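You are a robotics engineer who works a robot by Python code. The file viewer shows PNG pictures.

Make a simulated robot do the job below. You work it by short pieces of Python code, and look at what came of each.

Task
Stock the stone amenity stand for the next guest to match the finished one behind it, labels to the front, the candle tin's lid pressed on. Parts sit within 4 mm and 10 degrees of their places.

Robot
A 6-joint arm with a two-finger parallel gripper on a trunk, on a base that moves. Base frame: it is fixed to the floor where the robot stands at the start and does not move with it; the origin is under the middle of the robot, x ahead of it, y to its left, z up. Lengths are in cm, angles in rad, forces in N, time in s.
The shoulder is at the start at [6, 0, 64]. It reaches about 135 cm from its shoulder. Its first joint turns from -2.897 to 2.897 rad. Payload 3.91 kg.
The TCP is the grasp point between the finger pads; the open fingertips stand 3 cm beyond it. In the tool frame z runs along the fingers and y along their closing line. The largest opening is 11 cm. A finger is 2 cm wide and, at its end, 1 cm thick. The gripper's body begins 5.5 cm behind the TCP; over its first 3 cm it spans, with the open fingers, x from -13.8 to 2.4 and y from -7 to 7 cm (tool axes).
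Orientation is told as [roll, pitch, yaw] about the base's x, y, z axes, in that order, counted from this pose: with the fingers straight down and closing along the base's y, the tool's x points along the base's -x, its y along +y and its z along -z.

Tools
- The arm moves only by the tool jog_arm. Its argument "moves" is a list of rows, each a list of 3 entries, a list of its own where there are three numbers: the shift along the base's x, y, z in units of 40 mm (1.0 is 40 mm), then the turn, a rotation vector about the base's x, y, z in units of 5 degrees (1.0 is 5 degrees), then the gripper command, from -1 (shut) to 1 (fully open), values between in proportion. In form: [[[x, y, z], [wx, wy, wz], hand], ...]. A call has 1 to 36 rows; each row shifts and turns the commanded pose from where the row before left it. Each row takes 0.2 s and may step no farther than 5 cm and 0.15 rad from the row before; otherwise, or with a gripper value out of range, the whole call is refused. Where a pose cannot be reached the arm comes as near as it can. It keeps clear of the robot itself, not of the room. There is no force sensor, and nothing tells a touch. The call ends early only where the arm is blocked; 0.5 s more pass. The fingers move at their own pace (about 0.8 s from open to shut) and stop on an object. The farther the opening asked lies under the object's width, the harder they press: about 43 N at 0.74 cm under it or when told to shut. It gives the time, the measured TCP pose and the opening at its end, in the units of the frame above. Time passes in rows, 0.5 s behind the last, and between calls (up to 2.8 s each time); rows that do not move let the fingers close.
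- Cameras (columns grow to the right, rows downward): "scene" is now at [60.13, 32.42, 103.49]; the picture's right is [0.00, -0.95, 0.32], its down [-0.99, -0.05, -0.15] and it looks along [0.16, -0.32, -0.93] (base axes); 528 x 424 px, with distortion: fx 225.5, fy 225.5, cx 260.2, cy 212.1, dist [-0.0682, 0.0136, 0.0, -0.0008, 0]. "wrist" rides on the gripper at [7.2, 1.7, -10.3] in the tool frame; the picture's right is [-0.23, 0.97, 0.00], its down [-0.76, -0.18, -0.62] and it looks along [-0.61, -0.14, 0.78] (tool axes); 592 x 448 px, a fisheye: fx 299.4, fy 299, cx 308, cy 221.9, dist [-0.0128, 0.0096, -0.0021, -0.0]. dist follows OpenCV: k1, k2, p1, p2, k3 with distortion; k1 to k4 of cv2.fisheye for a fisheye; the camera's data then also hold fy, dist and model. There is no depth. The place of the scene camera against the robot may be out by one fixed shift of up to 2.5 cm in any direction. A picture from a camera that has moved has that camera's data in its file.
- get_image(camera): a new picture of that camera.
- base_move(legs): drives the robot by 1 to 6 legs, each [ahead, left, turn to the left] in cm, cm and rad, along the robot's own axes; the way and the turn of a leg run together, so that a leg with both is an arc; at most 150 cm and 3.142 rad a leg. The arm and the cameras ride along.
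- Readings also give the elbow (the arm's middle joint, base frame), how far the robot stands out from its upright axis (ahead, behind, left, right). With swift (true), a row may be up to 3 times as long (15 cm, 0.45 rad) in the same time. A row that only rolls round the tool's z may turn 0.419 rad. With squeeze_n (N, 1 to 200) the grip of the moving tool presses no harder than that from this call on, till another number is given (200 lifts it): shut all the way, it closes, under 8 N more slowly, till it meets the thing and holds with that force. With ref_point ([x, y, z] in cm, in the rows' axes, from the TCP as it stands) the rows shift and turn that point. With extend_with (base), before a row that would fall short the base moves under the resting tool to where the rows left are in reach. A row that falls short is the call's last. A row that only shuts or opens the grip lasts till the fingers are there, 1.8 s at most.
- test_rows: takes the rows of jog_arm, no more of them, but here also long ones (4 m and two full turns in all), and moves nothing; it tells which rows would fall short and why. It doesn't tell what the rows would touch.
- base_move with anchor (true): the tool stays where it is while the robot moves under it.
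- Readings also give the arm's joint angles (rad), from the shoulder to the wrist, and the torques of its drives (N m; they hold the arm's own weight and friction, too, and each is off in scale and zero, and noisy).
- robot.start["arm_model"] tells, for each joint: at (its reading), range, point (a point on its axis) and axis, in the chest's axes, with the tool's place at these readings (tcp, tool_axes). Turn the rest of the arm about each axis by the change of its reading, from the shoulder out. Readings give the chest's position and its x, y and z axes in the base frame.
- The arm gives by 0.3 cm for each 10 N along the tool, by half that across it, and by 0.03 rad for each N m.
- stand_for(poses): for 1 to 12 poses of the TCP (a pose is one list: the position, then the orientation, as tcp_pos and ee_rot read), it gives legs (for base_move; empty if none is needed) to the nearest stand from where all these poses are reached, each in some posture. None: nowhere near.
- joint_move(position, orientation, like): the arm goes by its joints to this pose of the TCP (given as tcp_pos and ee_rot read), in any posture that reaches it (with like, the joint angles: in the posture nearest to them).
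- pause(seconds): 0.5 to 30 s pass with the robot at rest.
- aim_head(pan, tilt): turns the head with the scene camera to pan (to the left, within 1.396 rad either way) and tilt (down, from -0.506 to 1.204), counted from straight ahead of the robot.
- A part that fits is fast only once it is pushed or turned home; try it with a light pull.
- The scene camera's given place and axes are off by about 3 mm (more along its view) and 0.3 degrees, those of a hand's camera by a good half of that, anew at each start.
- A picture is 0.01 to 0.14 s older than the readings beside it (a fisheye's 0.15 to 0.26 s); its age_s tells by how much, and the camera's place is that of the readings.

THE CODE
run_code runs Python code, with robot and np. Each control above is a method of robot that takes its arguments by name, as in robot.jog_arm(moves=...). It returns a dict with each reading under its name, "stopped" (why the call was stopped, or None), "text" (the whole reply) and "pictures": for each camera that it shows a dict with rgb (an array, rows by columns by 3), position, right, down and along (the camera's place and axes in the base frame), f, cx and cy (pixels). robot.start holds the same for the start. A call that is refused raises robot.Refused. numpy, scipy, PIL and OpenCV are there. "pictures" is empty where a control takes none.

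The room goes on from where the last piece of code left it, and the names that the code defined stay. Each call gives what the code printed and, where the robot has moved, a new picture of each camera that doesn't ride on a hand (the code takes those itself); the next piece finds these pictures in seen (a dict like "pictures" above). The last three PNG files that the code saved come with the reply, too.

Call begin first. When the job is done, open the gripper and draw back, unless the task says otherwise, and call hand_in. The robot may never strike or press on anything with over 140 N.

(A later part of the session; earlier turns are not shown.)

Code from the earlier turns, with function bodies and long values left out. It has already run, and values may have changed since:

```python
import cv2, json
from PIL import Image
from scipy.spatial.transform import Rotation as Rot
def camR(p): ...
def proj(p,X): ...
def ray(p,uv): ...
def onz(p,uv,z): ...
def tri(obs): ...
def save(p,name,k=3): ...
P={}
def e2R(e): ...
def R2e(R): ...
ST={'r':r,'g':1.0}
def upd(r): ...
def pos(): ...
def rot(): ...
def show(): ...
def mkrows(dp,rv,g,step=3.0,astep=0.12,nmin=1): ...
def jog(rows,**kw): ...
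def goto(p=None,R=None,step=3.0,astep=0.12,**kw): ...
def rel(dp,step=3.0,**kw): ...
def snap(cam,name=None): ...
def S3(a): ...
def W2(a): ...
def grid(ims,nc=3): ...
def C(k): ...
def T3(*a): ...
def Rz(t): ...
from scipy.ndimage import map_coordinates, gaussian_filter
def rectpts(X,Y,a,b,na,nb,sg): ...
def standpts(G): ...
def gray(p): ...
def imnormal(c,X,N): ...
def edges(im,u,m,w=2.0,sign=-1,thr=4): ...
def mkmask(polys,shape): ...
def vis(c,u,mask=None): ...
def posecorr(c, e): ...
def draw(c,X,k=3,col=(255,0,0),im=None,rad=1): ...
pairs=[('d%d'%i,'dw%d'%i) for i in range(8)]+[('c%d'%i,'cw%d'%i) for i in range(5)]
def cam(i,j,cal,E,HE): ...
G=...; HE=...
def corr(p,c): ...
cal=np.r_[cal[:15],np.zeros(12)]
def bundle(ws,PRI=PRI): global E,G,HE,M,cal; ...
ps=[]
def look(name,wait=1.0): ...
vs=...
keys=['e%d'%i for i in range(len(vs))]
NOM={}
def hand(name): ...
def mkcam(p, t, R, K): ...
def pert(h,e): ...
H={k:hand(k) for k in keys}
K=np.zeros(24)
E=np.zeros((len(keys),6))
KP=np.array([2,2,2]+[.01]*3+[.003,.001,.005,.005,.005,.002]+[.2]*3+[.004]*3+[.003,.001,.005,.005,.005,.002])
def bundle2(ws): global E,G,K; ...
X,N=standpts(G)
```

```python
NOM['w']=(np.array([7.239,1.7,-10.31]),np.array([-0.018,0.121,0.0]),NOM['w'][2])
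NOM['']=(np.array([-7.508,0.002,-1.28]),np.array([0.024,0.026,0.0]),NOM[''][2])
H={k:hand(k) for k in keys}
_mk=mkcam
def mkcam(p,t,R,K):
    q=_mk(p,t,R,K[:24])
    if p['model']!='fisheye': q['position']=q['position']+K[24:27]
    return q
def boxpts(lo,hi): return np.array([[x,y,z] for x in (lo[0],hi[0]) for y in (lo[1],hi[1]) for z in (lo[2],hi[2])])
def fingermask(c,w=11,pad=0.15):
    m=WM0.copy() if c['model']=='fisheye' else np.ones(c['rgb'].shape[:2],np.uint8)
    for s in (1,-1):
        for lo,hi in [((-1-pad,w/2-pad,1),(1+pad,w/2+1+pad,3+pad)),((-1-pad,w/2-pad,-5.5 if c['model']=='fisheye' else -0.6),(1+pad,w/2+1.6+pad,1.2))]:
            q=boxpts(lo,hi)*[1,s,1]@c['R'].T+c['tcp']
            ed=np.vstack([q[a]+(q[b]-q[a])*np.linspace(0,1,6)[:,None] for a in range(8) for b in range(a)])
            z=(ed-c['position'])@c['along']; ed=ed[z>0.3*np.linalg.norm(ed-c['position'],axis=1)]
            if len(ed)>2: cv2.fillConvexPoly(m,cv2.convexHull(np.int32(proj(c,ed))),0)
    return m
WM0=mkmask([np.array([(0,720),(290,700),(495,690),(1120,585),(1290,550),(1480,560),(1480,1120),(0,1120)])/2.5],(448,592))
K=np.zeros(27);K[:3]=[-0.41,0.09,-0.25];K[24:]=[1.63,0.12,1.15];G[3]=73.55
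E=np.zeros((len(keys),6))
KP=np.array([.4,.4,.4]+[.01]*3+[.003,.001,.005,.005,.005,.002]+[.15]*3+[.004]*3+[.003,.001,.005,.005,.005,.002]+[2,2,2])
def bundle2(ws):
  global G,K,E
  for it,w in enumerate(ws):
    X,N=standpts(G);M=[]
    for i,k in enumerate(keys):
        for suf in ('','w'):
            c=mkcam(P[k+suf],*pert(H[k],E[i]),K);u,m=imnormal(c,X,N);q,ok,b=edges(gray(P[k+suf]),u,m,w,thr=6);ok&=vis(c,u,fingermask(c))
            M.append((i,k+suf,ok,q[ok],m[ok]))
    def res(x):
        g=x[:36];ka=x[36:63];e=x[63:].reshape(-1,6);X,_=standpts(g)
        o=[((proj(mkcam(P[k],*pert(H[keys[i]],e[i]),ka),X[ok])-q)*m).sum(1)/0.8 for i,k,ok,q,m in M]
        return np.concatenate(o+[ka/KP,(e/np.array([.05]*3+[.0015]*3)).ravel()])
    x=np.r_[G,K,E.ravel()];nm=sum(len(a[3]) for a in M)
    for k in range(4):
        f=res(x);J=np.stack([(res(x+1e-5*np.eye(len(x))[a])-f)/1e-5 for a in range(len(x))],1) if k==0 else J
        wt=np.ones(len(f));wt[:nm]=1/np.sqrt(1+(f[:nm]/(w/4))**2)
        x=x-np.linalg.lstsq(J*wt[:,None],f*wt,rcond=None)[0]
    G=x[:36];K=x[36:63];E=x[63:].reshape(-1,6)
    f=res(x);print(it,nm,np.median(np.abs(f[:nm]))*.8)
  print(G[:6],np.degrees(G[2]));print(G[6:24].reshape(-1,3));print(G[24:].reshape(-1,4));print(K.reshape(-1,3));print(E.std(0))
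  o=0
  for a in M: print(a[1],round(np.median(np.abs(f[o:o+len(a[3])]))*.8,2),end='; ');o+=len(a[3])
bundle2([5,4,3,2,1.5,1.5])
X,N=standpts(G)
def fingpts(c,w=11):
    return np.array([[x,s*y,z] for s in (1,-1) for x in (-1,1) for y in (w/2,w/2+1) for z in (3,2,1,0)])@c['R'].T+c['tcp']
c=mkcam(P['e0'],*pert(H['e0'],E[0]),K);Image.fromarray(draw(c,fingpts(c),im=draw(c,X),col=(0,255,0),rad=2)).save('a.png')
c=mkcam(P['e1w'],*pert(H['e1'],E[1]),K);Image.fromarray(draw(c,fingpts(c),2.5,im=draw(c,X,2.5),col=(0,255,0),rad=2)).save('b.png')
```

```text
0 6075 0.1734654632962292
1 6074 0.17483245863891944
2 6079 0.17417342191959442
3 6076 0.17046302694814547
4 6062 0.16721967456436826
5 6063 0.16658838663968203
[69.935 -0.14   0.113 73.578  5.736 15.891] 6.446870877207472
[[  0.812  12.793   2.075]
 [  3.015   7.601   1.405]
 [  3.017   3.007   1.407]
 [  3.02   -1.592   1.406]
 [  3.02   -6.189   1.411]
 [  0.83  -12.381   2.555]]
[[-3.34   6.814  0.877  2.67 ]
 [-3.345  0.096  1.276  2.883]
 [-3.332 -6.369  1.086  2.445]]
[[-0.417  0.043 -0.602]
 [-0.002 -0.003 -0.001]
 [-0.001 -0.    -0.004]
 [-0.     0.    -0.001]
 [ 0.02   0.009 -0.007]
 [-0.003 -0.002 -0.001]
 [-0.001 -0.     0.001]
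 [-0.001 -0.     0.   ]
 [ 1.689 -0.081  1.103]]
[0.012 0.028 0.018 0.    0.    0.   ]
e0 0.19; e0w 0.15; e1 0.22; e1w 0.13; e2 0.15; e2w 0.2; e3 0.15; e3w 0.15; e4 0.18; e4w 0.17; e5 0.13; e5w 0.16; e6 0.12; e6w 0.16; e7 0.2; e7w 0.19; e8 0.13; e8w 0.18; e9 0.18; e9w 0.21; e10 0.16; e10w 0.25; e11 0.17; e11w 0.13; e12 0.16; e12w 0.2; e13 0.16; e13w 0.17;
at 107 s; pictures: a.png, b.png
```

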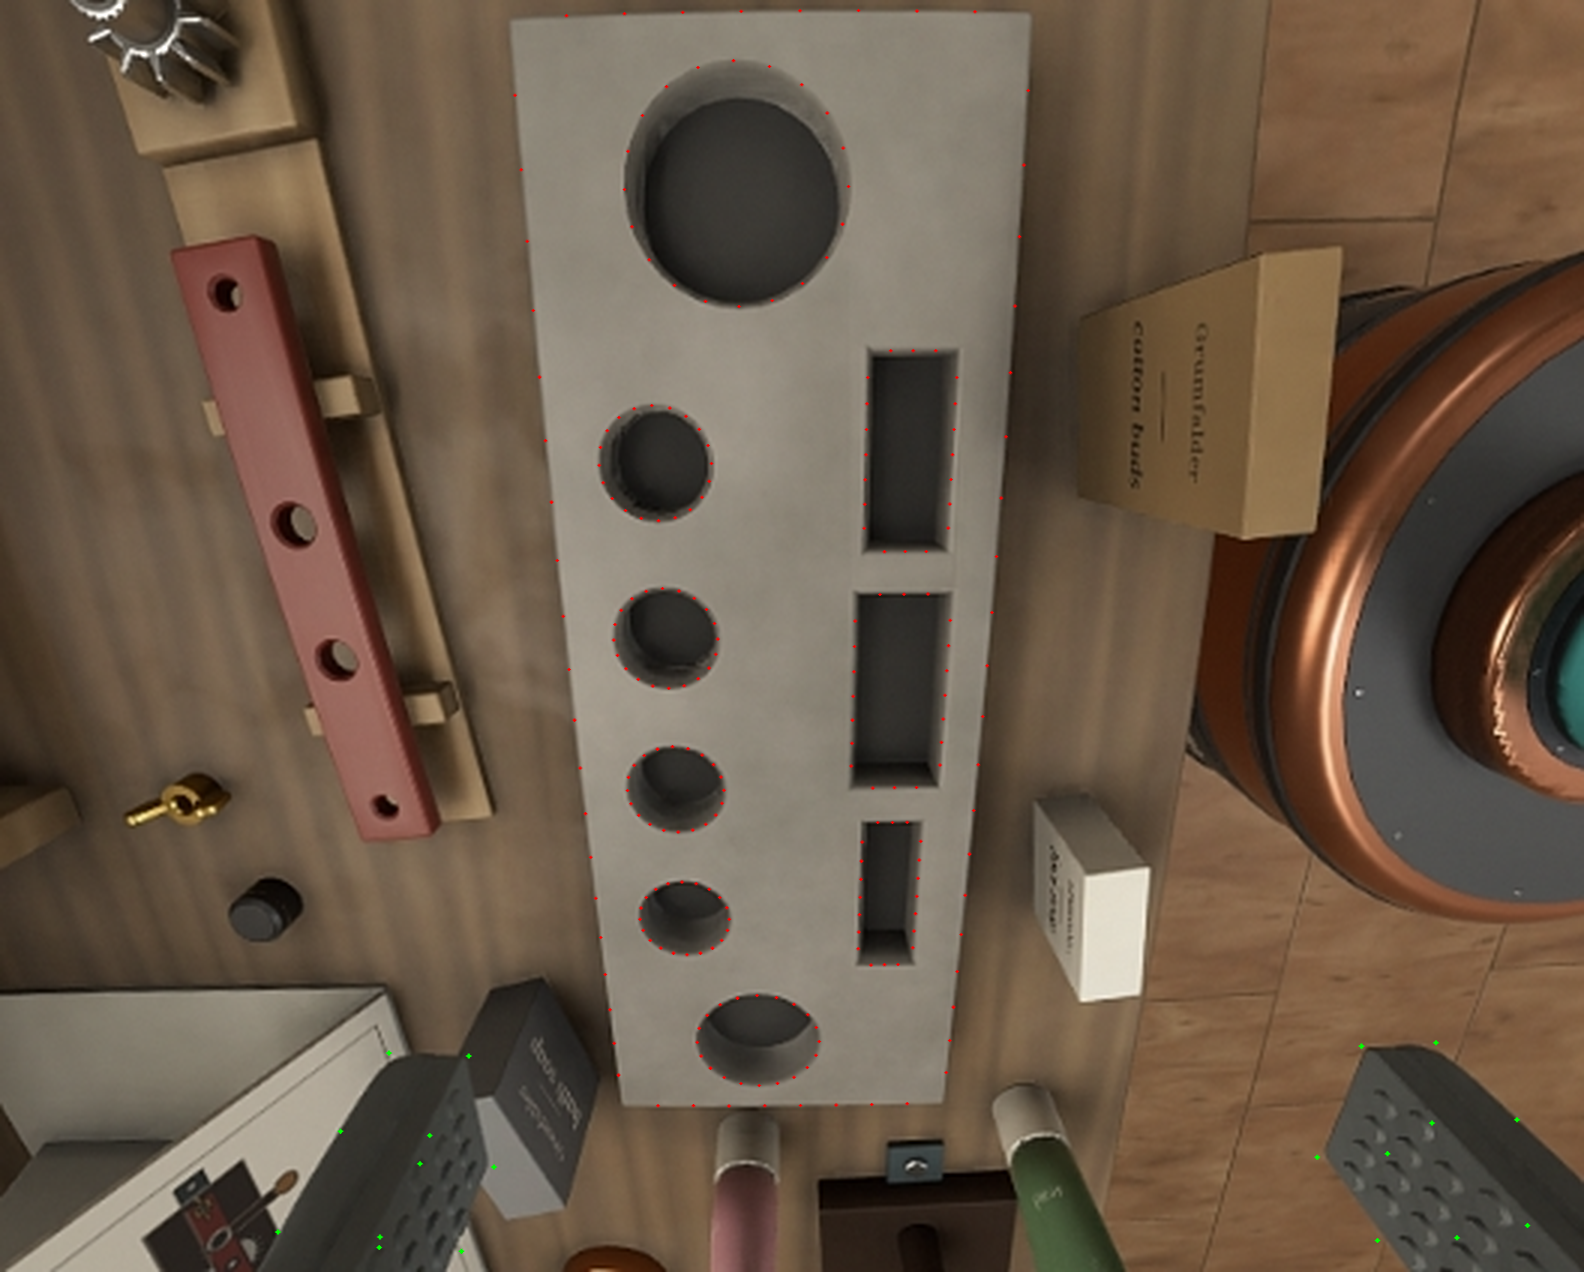

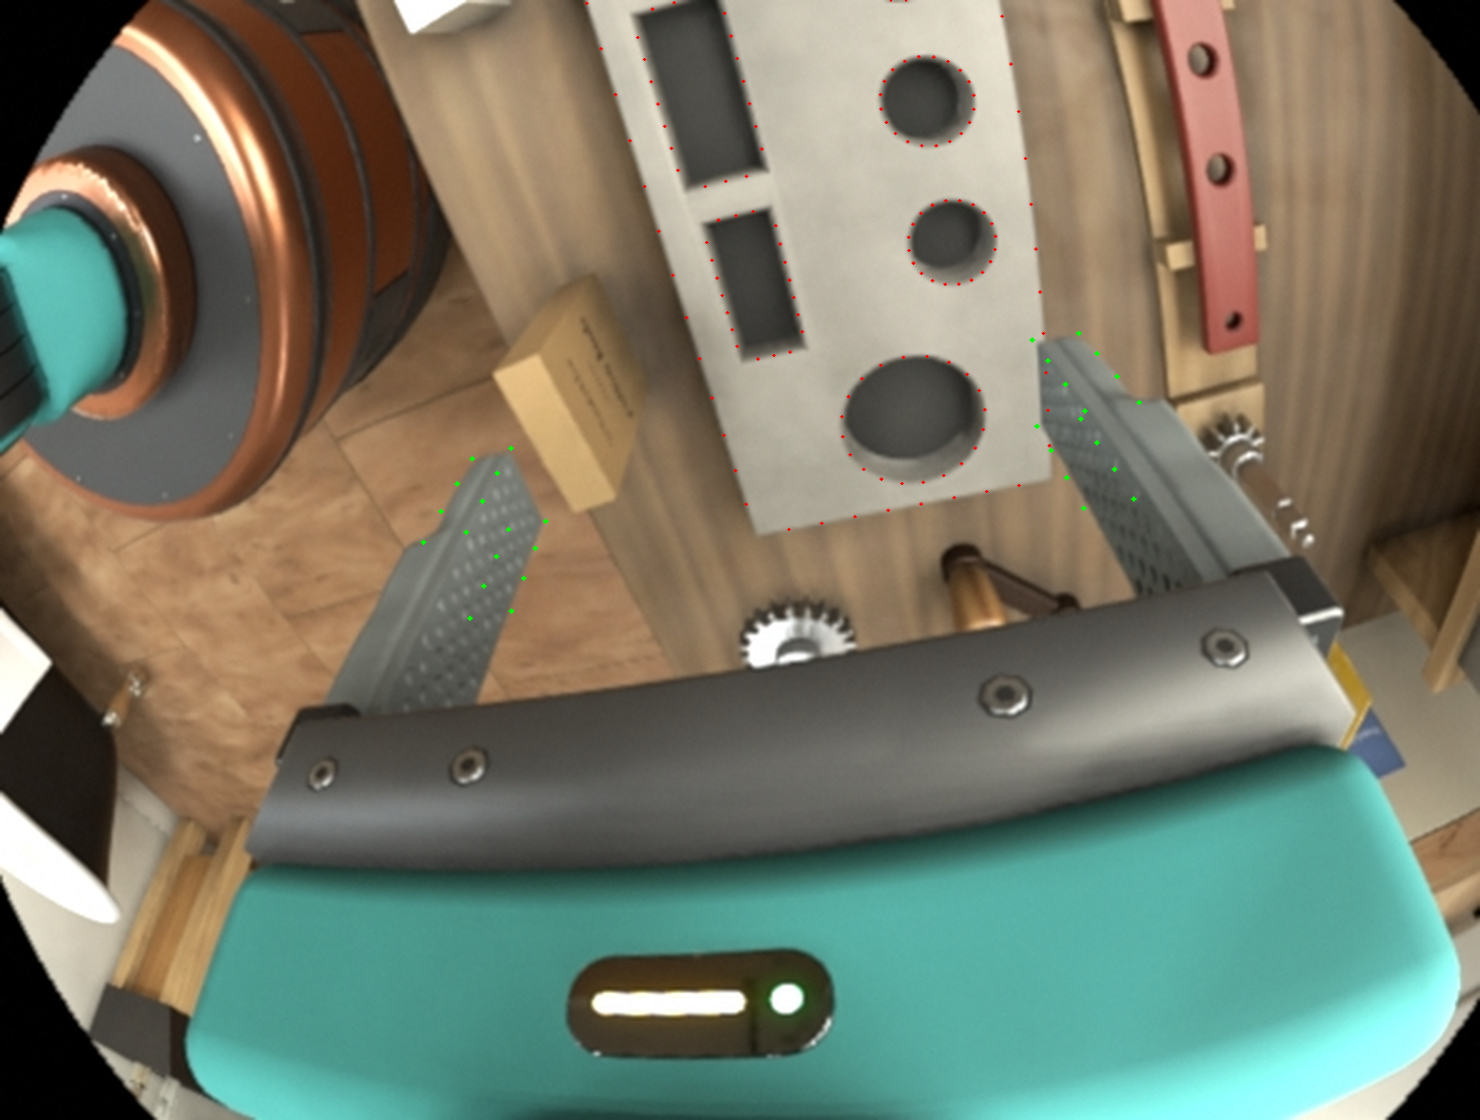

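```python
CV={}
for i,k in enumerate(keys):
    h=pert(H[k],E[i]);CV[k]=mkcam(P[k],*h,K);CV[k+'w']=mkcam(P[k+'w'],*h,K)
    for s in ('','w'): CV[k+s]['mask']=fingermask(CV[k+s])
def view(name,wait=1.0):
    look(name,wait);h=hand(name)
    for s in ('','w'):
        CV[name+s]=mkcam(P[name+s],*h,K);CV[name+s]['mask']=fingermask(CV[name+s],P[name]['w'])
    return CV[name],CV[name+'w']
def cedges(c,u,m,w=2.0,thr=8):
    im=c['rgb'].astype(float)
    s=np.arange(-w-1,w+1.01,0.25); t=np.c_[m[:,1],-m[:,0]]; g2=0
    for ch in range(3):
        v=0
        for o in (-1,0,1):
            q=u[:,None,:]+m[:,None,:]*s[None,:,None]+o*t[:,None,:]
            v=v+map_coordinates(im[...,ch],[q[...,1],q[...,0]],order=3,mode='nearest')/3
        g2=g2+(v[:,4:]-v[:,:-4])**2
    g=np.sqrt(g2/3); ss=s[2:-2]
    gw=g*np.exp(-0.5*(ss/(1.2*w))**2)
    i=np.argmax(gw[:,1:-1],1)+1; k=np.arange(len(u))
    for _ in range(2):
        i=np.clip(i+(g[k,i+1]>g[k,i]).astype(int)-(g[k,i-1]>g[k,i]).astype(int),1,g.shape[1]-2)
    a,b,cc=g[k,i-1],g[k,i],g[k,i+1]
    den=a-2*b+cc; off=np.where(den<-1e-6,0.5*(a-cc)/np.minimum(den,-1e-6),0)
    d=ss[i]+0.25*np.clip(off,-1,1); ok=(b>thr)&(b>=a)&(b>=cc)
    return u+m*d[:,None],ok
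def fit(model,x0,cams,ws=(4,3,2,1.5),sig=None,thr=6,verbose=True):
    # model(x,c)-> points, tangents, visible
    x0=np.array(x0,float);x=x0.copy(); sig=np.ones(len(x))*10 if sig is None else np.array(sig,float)
    for w in ws:
        M=[]
        for c in cams:
            X,T,v=model(x,c);u=proj(c,X);t=proj(c,X+0.01*T)-u;m=np.c_[-t[:,1],t[:,0]];m/=np.linalg.norm(m,axis=1,keepdims=True)+1e-12
            v=v&vis(c,u,c['mask'])&(((X-c['position'])@c['along'])>0.45*np.linalg.norm(X-c['position'],axis=1))
            if v.sum()==0: continue
            q,ok=cedges(c,u[v],m[v],w,thr); idx=np.where(v)[0][ok]; M.append((c,idx,q[ok],m[idx]))
        nm=sum(len(a[1]) for a in M)
        def res(x): return np.concatenate([((proj(c,model(x,c)[0][idx])-q)*m).sum(1)/0.5 for c,idx,q,m in M]+[(x-x0)/sig])
        for k in range(5):
            f=res(x)
            if k in(0,2): J=np.stack([(res(x+1e-5*np.eye(len(x))[a])-f)/1e-5 for a in range(len(x))],1)
            wt=np.ones(len(f));wt[:nm]=1/np.sqrt(1+(f[:nm]/(w/2))**2)
            x=x-np.linalg.lstsq(J*wt[:,None],f*wt,rcond=None)[0]
    f=res(x);Jw=J*wt[:,None];sd=np.sqrt(np.diag(np.linalg.inv(Jw.T@Jw)))
    if verbose: print('fit',x,'n',nm,'med',round(np.median(np.abs(f[:nm]))*.5,2),'sd',sd)
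    return x
def boxlocal(hx,hy,h,cl,n=7):
    Pn=[];T=[];V=[];half=np.array([hx,hy,h/2]);cl=cl-np.array([0,0,h/2])
    for ax in range(3):
        a,b=[i for i in range(3) if i!=ax]
        for sa in (1,-1):
            for sb in (1,-1):
                v=(sa*cl[a]>half[a]+.6) or (sb*cl[b]>half[b]+.6)
                for t in np.linspace(-.8,.8,n):
                    p=np.zeros(3);p[ax]=t*half[ax];p[a]=sa*half[a];p[b]=sb*half[b];p[2]+=h/2
                    Pn.append(p);T.append(np.eye(3)[ax]);V.append(v)
    return np.array(Pn),np.array(T),np.array(V)
def boxm(x,c):
    R=Rz(x[3]);p,t,v=boxlocal(x[4],x[5],x[6],(c['position']-x[:3])@R)
    return p@R.T+x[:3],t@R.T,v
def crops(model,x,cams,name,k=5,half=50,nc=4,extra=None):
    o=[]
    for c in cams:
        X,T,v=model(x,c);u=proj(c,X[v]);cen=np.int32(np.round((u.max(0)+u.min(0))/2))
        im=draw(c,X[v],k,col=(255,0,0))
        if extra is not None: im=draw(c,extra,k,col=(0,255,0),im=im)
        im=np.pad(im,((half*k*2,)*2,(half*k*2,)*2,(0,0)));cen=np.clip(cen,-half,[c['rgb'].shape[1]+half,c['rgb'].shape[0]+half])
        o.append(im[(cen[1]+half)*k:(cen[1]+3*half)*k,(cen[0]+half)*k:(cen[0]+3*half)*k])
    Image.fromarray(grid(o,min(nc,len(o)))).save(name)
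def boxinit(c,top,z,z0=71.1):
    q=onz(c,S3(top),z);cen=q.mean(0);v=q[1]-q[0]+q[2]-q[3];l=q[2]-q[1]+q[3]-q[0]
    return np.array([cen[0],cen[1],z0,np.arctan2(-l[0]*np.sign(l[1]),abs(l[1])),np.linalg.norm(v)/4,np.linalg.norm(l)/4,z-z0])
print(tri([(CV['e0'],S3((1083,872))),(CV['e1w'],(np.array((415,33))+.5)/2.5-.5)]))
print(tri([(CV['e0'],S3((1340,246))),(CV['e1w'],(np.array((574,512))+.5)/2.5-.5)]))
print(tri([(CV['e0'],S3((1244,539))),(CV['e1w'],(np.array((538,355))+.5)/2.5-.5)]))
print(tri([(CV['e0'],S3((1078,495))),(CV['e1w'],(np.array((595,275))+.5)/2.5-.5)]))
```

```text
(array([60.178,  3.526, 75.47 ]), [array([10.6,  0.6]), array([10.6, -6.1])])
(array([ 61.331, -11.297,  78.503]), [array([ 0.1, -0. ]), array([ 0., -0.])])
(array([61.755, -6.14 , 78.653]), [array([-0.4,  0.1]), array([-0.2,  0.2])])
(array([61.754, -6.241, 71.209]), [array([ 0.3, -0.1]), array([ 0.2, -0.2])])
at 107 s; pictures: none, as the robot has not moved
```

```python
allc=[CV[k+s] for k in keys for s in ('','w')]
B={}
x0=boxinit(CV['e0'],[(1262,254),(1340,246),(1315,532),(1244,539)],78.6,71.2);print(x0)
B['kraft']=fit(boxm,x0,allc,ws=(3,2,1.5))
X,e=tri([(CV['e0'],S3((1035,802))),(CV['e1w'],(np.array((508,2))+.5)/2.5-.5)]);print(X,e)
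x0=boxinit(CV['e0'],[(1083,872),(1148,866),(1139,995),(1080,1001)],75.5,71.2);print(x0)
B['white']=fit(boxm,x0,allc,ws=(4,3,2,1.5))
B['grey']=fit(boxm,[77.5,16.4,71.2,0.41,1.05,2.7,4.9],allc,ws=(4,3,2,1.5))
for n,f in zip(B,['a.png','b.png','c.png']): crops(boxm,B[n],[CV[k] for k in ['e0','e2','e3','e8','e2w','e3w','e4w','e8w']],f,k=4,half=50)
```

```text
[61.544 -8.697 71.2    0.22   0.702  2.463  7.4  ]
fit [61.516 -8.704 71.042  0.216  0.738  2.478  7.512] n 1238 med 0.17 sd [0.003 0.002 0.017 0.001 0.002 0.002 0.017]
[60.719  4.004 70.957] [array([ 0.1, -0. ]), array([ 0.1, -0. ])]
[59.67   5.616 71.2    0.238  0.908  2.335  4.3  ]
fit [59.403  5.925 71.039  0.225  0.938  2.337  4.13 ] n 1444 med 0.21 sd [0.003 0.003 0.011 0.001 0.002 0.003 0.012]
fit [77.368 16.239 71.032  0.408  1.127  2.773  4.921] n 817 med 0.15 sd [0.004 0.007 0.012 0.002 0.003 0.004 0.011]
at 107 s; pictures: a.png, b.png, c.png
```

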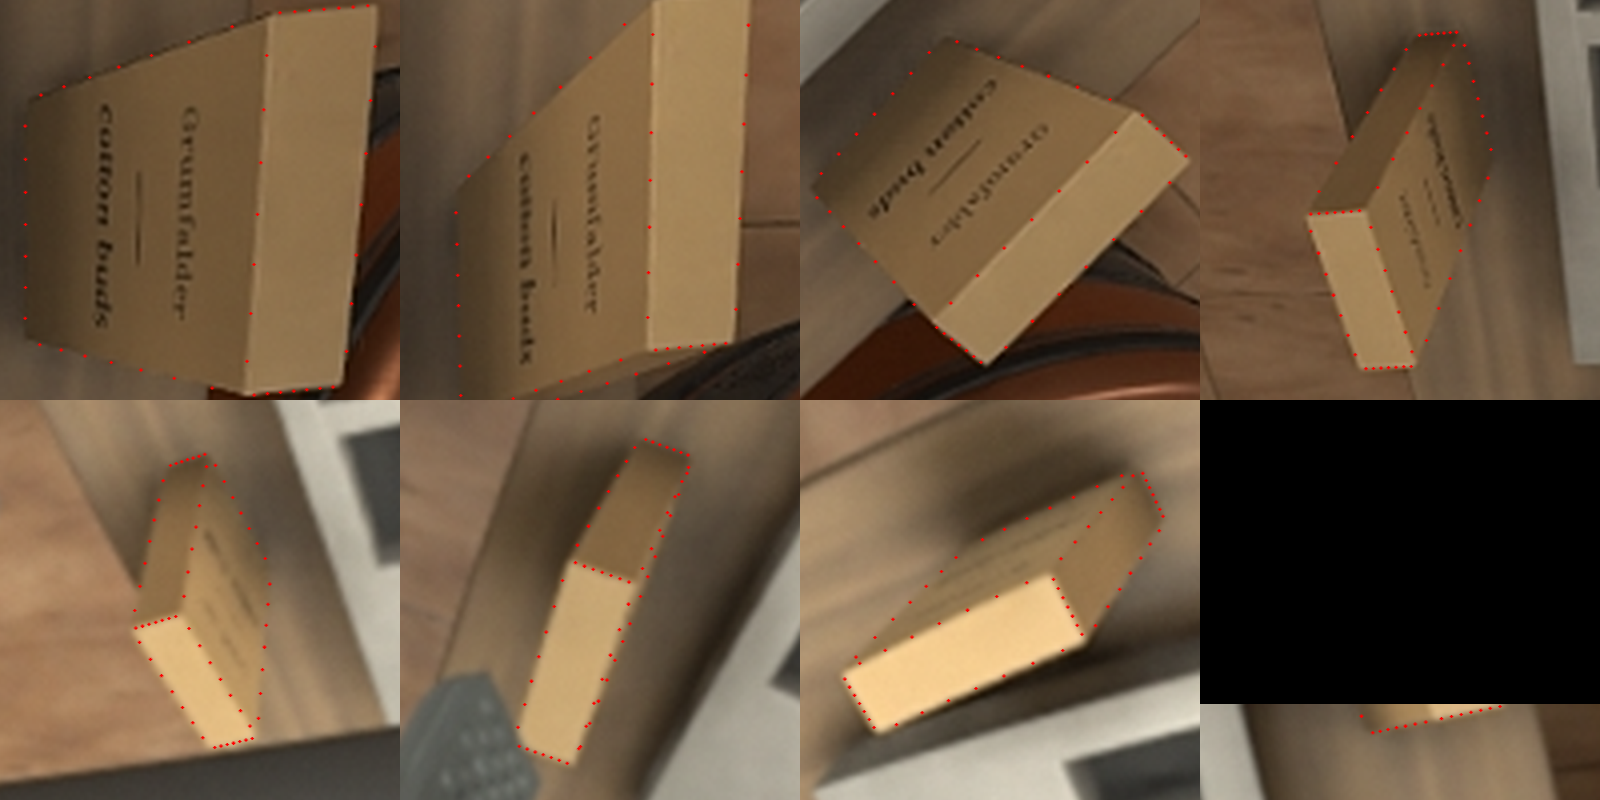

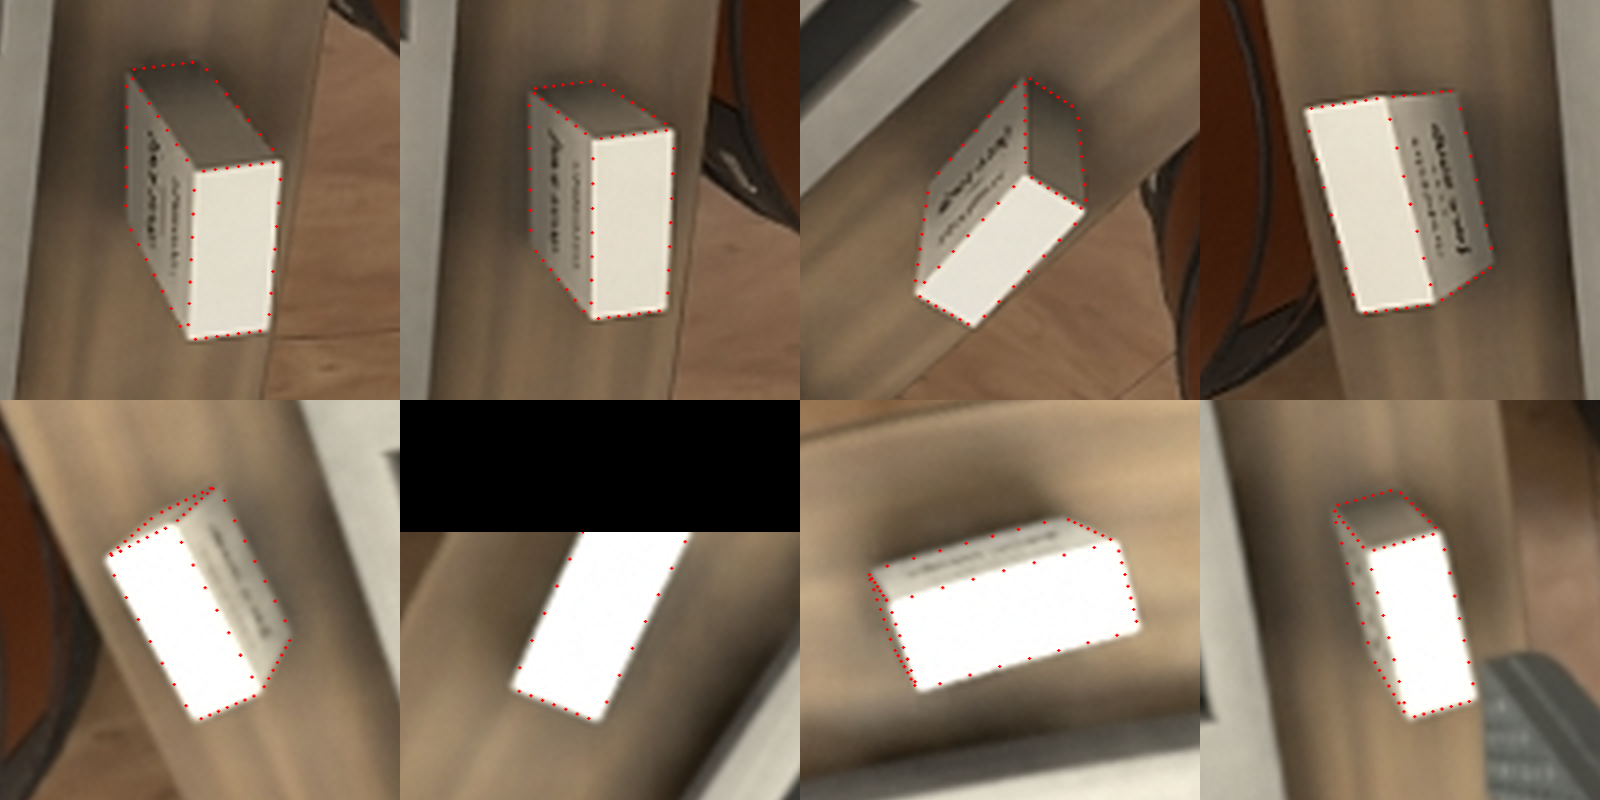

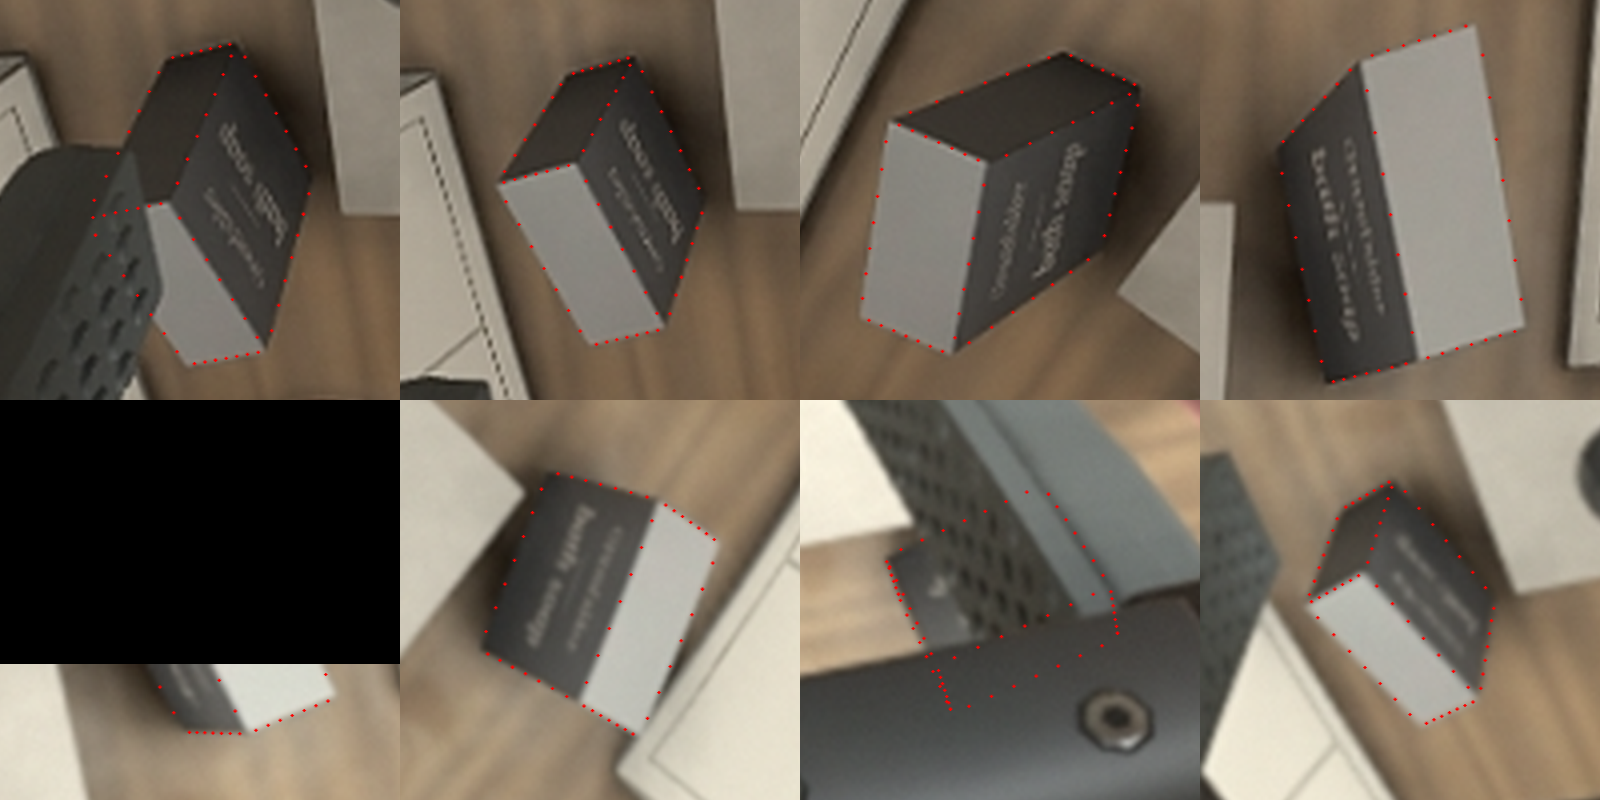

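```python
ZT=71.04
def SP(X,Y,z=None): return Rz(G[2])@np.array([X,Y,0])+np.array([G[0],G[1],G[3] if z is None else z])
def floorm(i):
    X,Y,rr=G[6+3*i:9+3*i];cen=SP(X,Y)
    def m(x,c):
        t=np.linspace(0,2*np.pi,30,endpoint=False);p=cen+np.c_[rr*np.cos(t),rr*np.sin(t),0*t+x[0]-G[3]]
        d=c['position']-p;q=p+d*((G[3]-x[0])/d[:,2])[:,None]
        return p,np.c_[-np.sin(t),np.cos(t),0*t],np.linalg.norm((q-cen)[:,:2],axis=1)<rr-0.35
    return m
for i in range(6): fit(floorm(i),[71.9],allc,ws=(4,3,2))
def sfloor(i):
    X,Y,a,b=G[24+4*i:28+4*i];cen=SP(X,Y)
    def m(x,c):
        p,n=rectpts(0,0,a,b,3,7,1);p=np.c_[np.array(p),np.zeros(len(p))+x[0]-G[3]]@Rz(G[2]).T+cen;n=np.c_[np.array(n),np.zeros(len(n))]@Rz(G[2]).T
        d=c['position']-p;q=(p+d*((G[3]-x[0])/d[:,2])[:,None]-cen)@Rz(G[2])
        return p,np.cross(n,[0,0,1.]),(np.abs(q[:,0])<a-.25)&(np.abs(q[:,1])<b-.25)
    return m
for i in range(3): fit(sfloor(i),[71.9],allc,ws=(4,3,2))
vs2=[([64,22,94],[0,0,-1.47]),([60,32,92],[0,0,-1.47]),([68,42,92],[0,0,-1.47]),([60,44,92],[0,0,-0.6]),([58,38,92],[0,0,0.1]),([60,27,92],[0,0,0.6])]
for i,(pp,e) in enumerate(vs2):
    goto(pp,e2R(e)); view('f%d'%i)
show()
save(grid([P['f%d'%i]['rgb'] for i in range(6)],3),'a.png',1.2);save(grid([P['f%dw'%i]['rgb'] for i in range(6)],3),'b.png',1.1)
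```

```text
fit [71.892] n 173 med 0.33 sd [0.009]
fit [71.852] n 141 med 0.45 sd [0.014]
fit [71.808] n 148 med 0.43 sd [0.016]
fit [71.815] n 173 med 0.35 sd [0.013]
fit [71.845] n 190 med 0.34 sd [0.011]
fit [71.902] n 244 med 0.31 sd [0.008]
fit [72.223] n 104 med 0.37 sd [0.021]
fit [73.02] n 32 med 1.38 sd [0.027]
fit [73.492] n 17 med 0.3 sd [0.041]
t 124.4 tcp [60.05, 26.9, 92.01] rot [-0.003, 0.002, 0.601] w 11.0 q [-0.464, 0.026, 0.0, 1.817, -0.005, 1.297, -0.134] elbow [11.43, 2.95, 123.27]
at 124 s; pictures: scene, a.png, b.png
```

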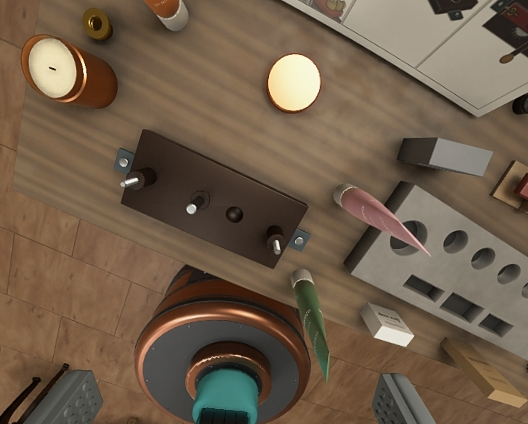

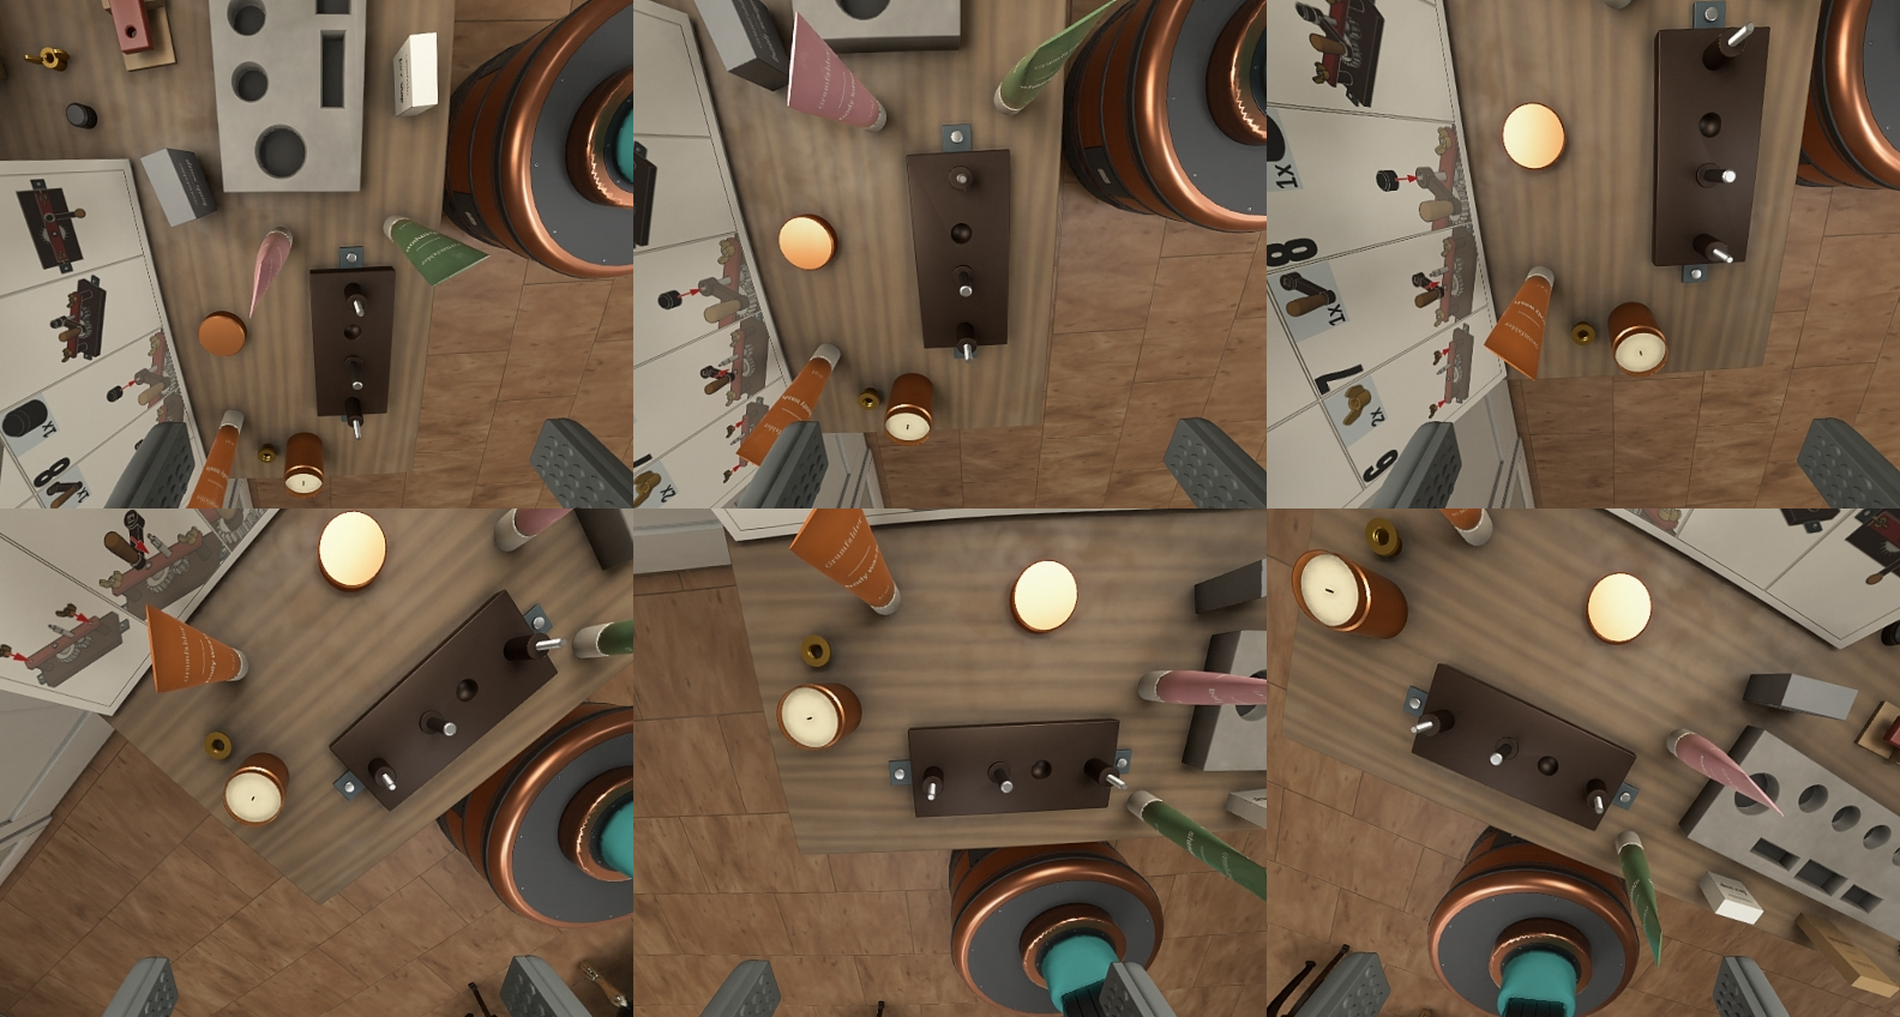

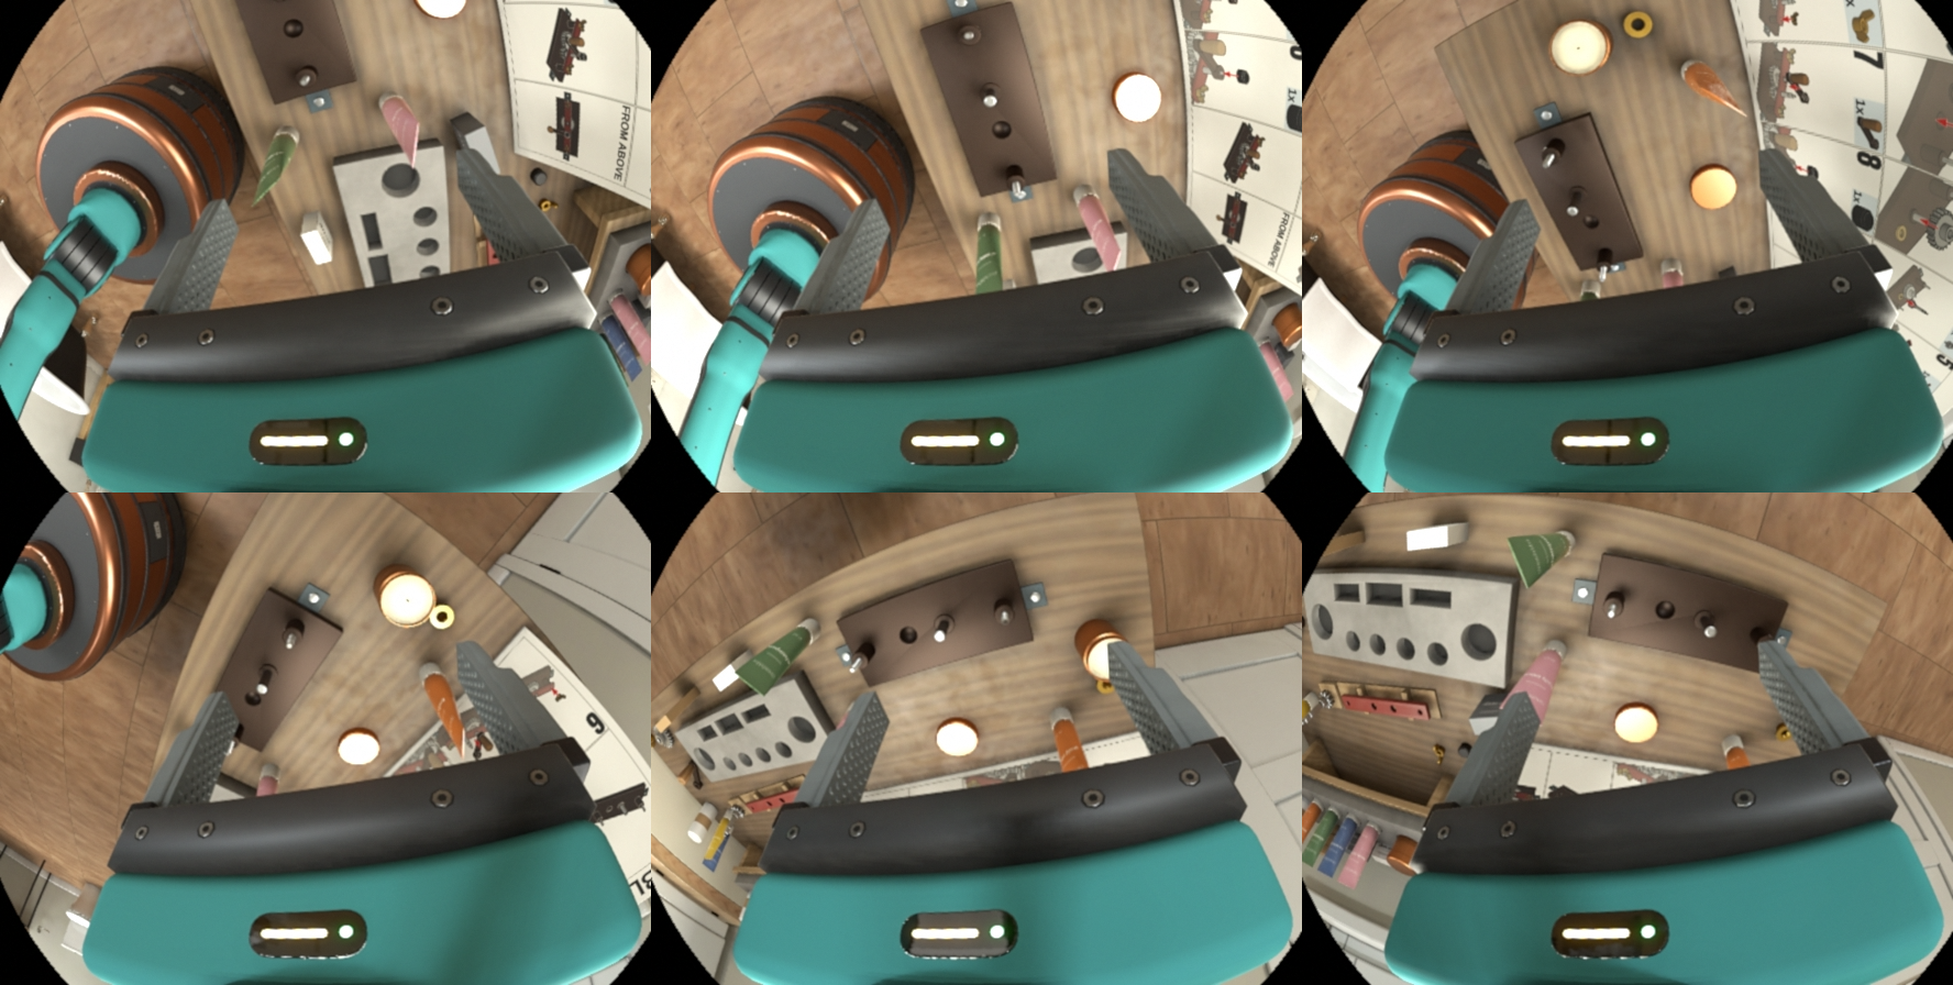

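```python
def axisR(a,b): return Rot.from_rotvec([a,b,0]).as_matrix()
def cylpts(cl,r,z0,z1,top=True,bot=True,n=24,ns=6,r1=None):
    # local frame; cl camera
    t=np.linspace(0,2*np.pi,n,endpoint=False);e=np.c_[np.cos(t),np.sin(t),0*t];tg=np.c_[-np.sin(t),np.cos(t),0*t]
    d=max(np.hypot(cl[0],cl[1]),r*1.001);ph=np.arctan2(cl[1],cl[0]);front=(e@cl)>r+0.3
    p=[e*r+[0,0,z1],e*r+[0,0,z0]];T=[tg,tg];v=[(front|(cl[2]>z1))&top,front&bot]
    for s in (1,-1):
        a=ph+s*np.arccos(r/d);zz=np.linspace(z0,z1,ns+2)[1:-1]
        p.append(np.c_[0*zz+r*np.cos(a),0*zz+r*np.sin(a),zz]);T.append(np.tile([0,0,1.],(ns,1)));v.append(np.ones(ns,bool)&(d>r+0.8))
    return np.vstack(p),np.vstack(T),np.concatenate(v)
def cylm(x,c):
    p,t,v=cylpts(c['position']-x[:3],x[3],0,x[4]);return p+x[:3],t,v
fc=[CV['f%d%s'%(i,s)] for i in range(6) for s in ('','w')]
def zoom(c,X,k=8,half=35):
    u=np.int32(np.round(proj(c,X)[0]));im=np.pad(c['rgb'],((2*half,)*2,(2*half,)*2,(0,0)));u=np.clip(u,-half,[c['rgb'].shape[1]+half,c['rgb'].shape[0]+half])
    return np.array(Image.fromarray(im[u[1]+half:u[1]+3*half,u[0]+half:u[0]+3*half]).resize((2*half*k,)*2,Image.LANCZOS))
LID=fit(cylm,[74.4,31.6,ZT,2.2,1.1],[CV['f%d'%i] for i in range(6)],sig=[1,1,.02,1,1])
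print(tri([(CV['f2'],np.array((1641/1.2-528,353/1.2))),(CV['f3'],np.array((253/1.2,798/1.2-424))),(CV['f5'],np.array((1329/1.2-1056+0,591/1.2-424)))][1:]))
Image.fromarray(grid([zoom(CV[k],[64,47.8,74.5],6,45) for k in ['f0','f1','f2','f4','f5','f4w']],3)).save('a.png')
crops(cylm,LID,[CV[k] for k in ['f0','f1','f2','f3','f4','f5','f1w','f4w']],'b.png',k=5,half=40)
im=CV['e0'];o=[]
for z,col in [(71.85,(255,0,0)),(72.4,(0,255,0))]:
    X=np.vstack([sfloor(i)([z],im)[0] for i in range(3)]); o=draw(im,X,5,col,im=None if z<72 else o)
Image.fromarray(o[500:1700,1200:1800]).save('c.png')
```

```text
fit [74.405 31.765 71.042  2.405  1.043] n 261 med 0.35 sd [0.008 0.006 0.02  0.005 0.031]
(array([63.83 , 47.945, 76.196]), [array([-0.1, -0.1]), array([-0.1,  0.1])])
at 124 s; pictures: a.png, b.png, c.png
```

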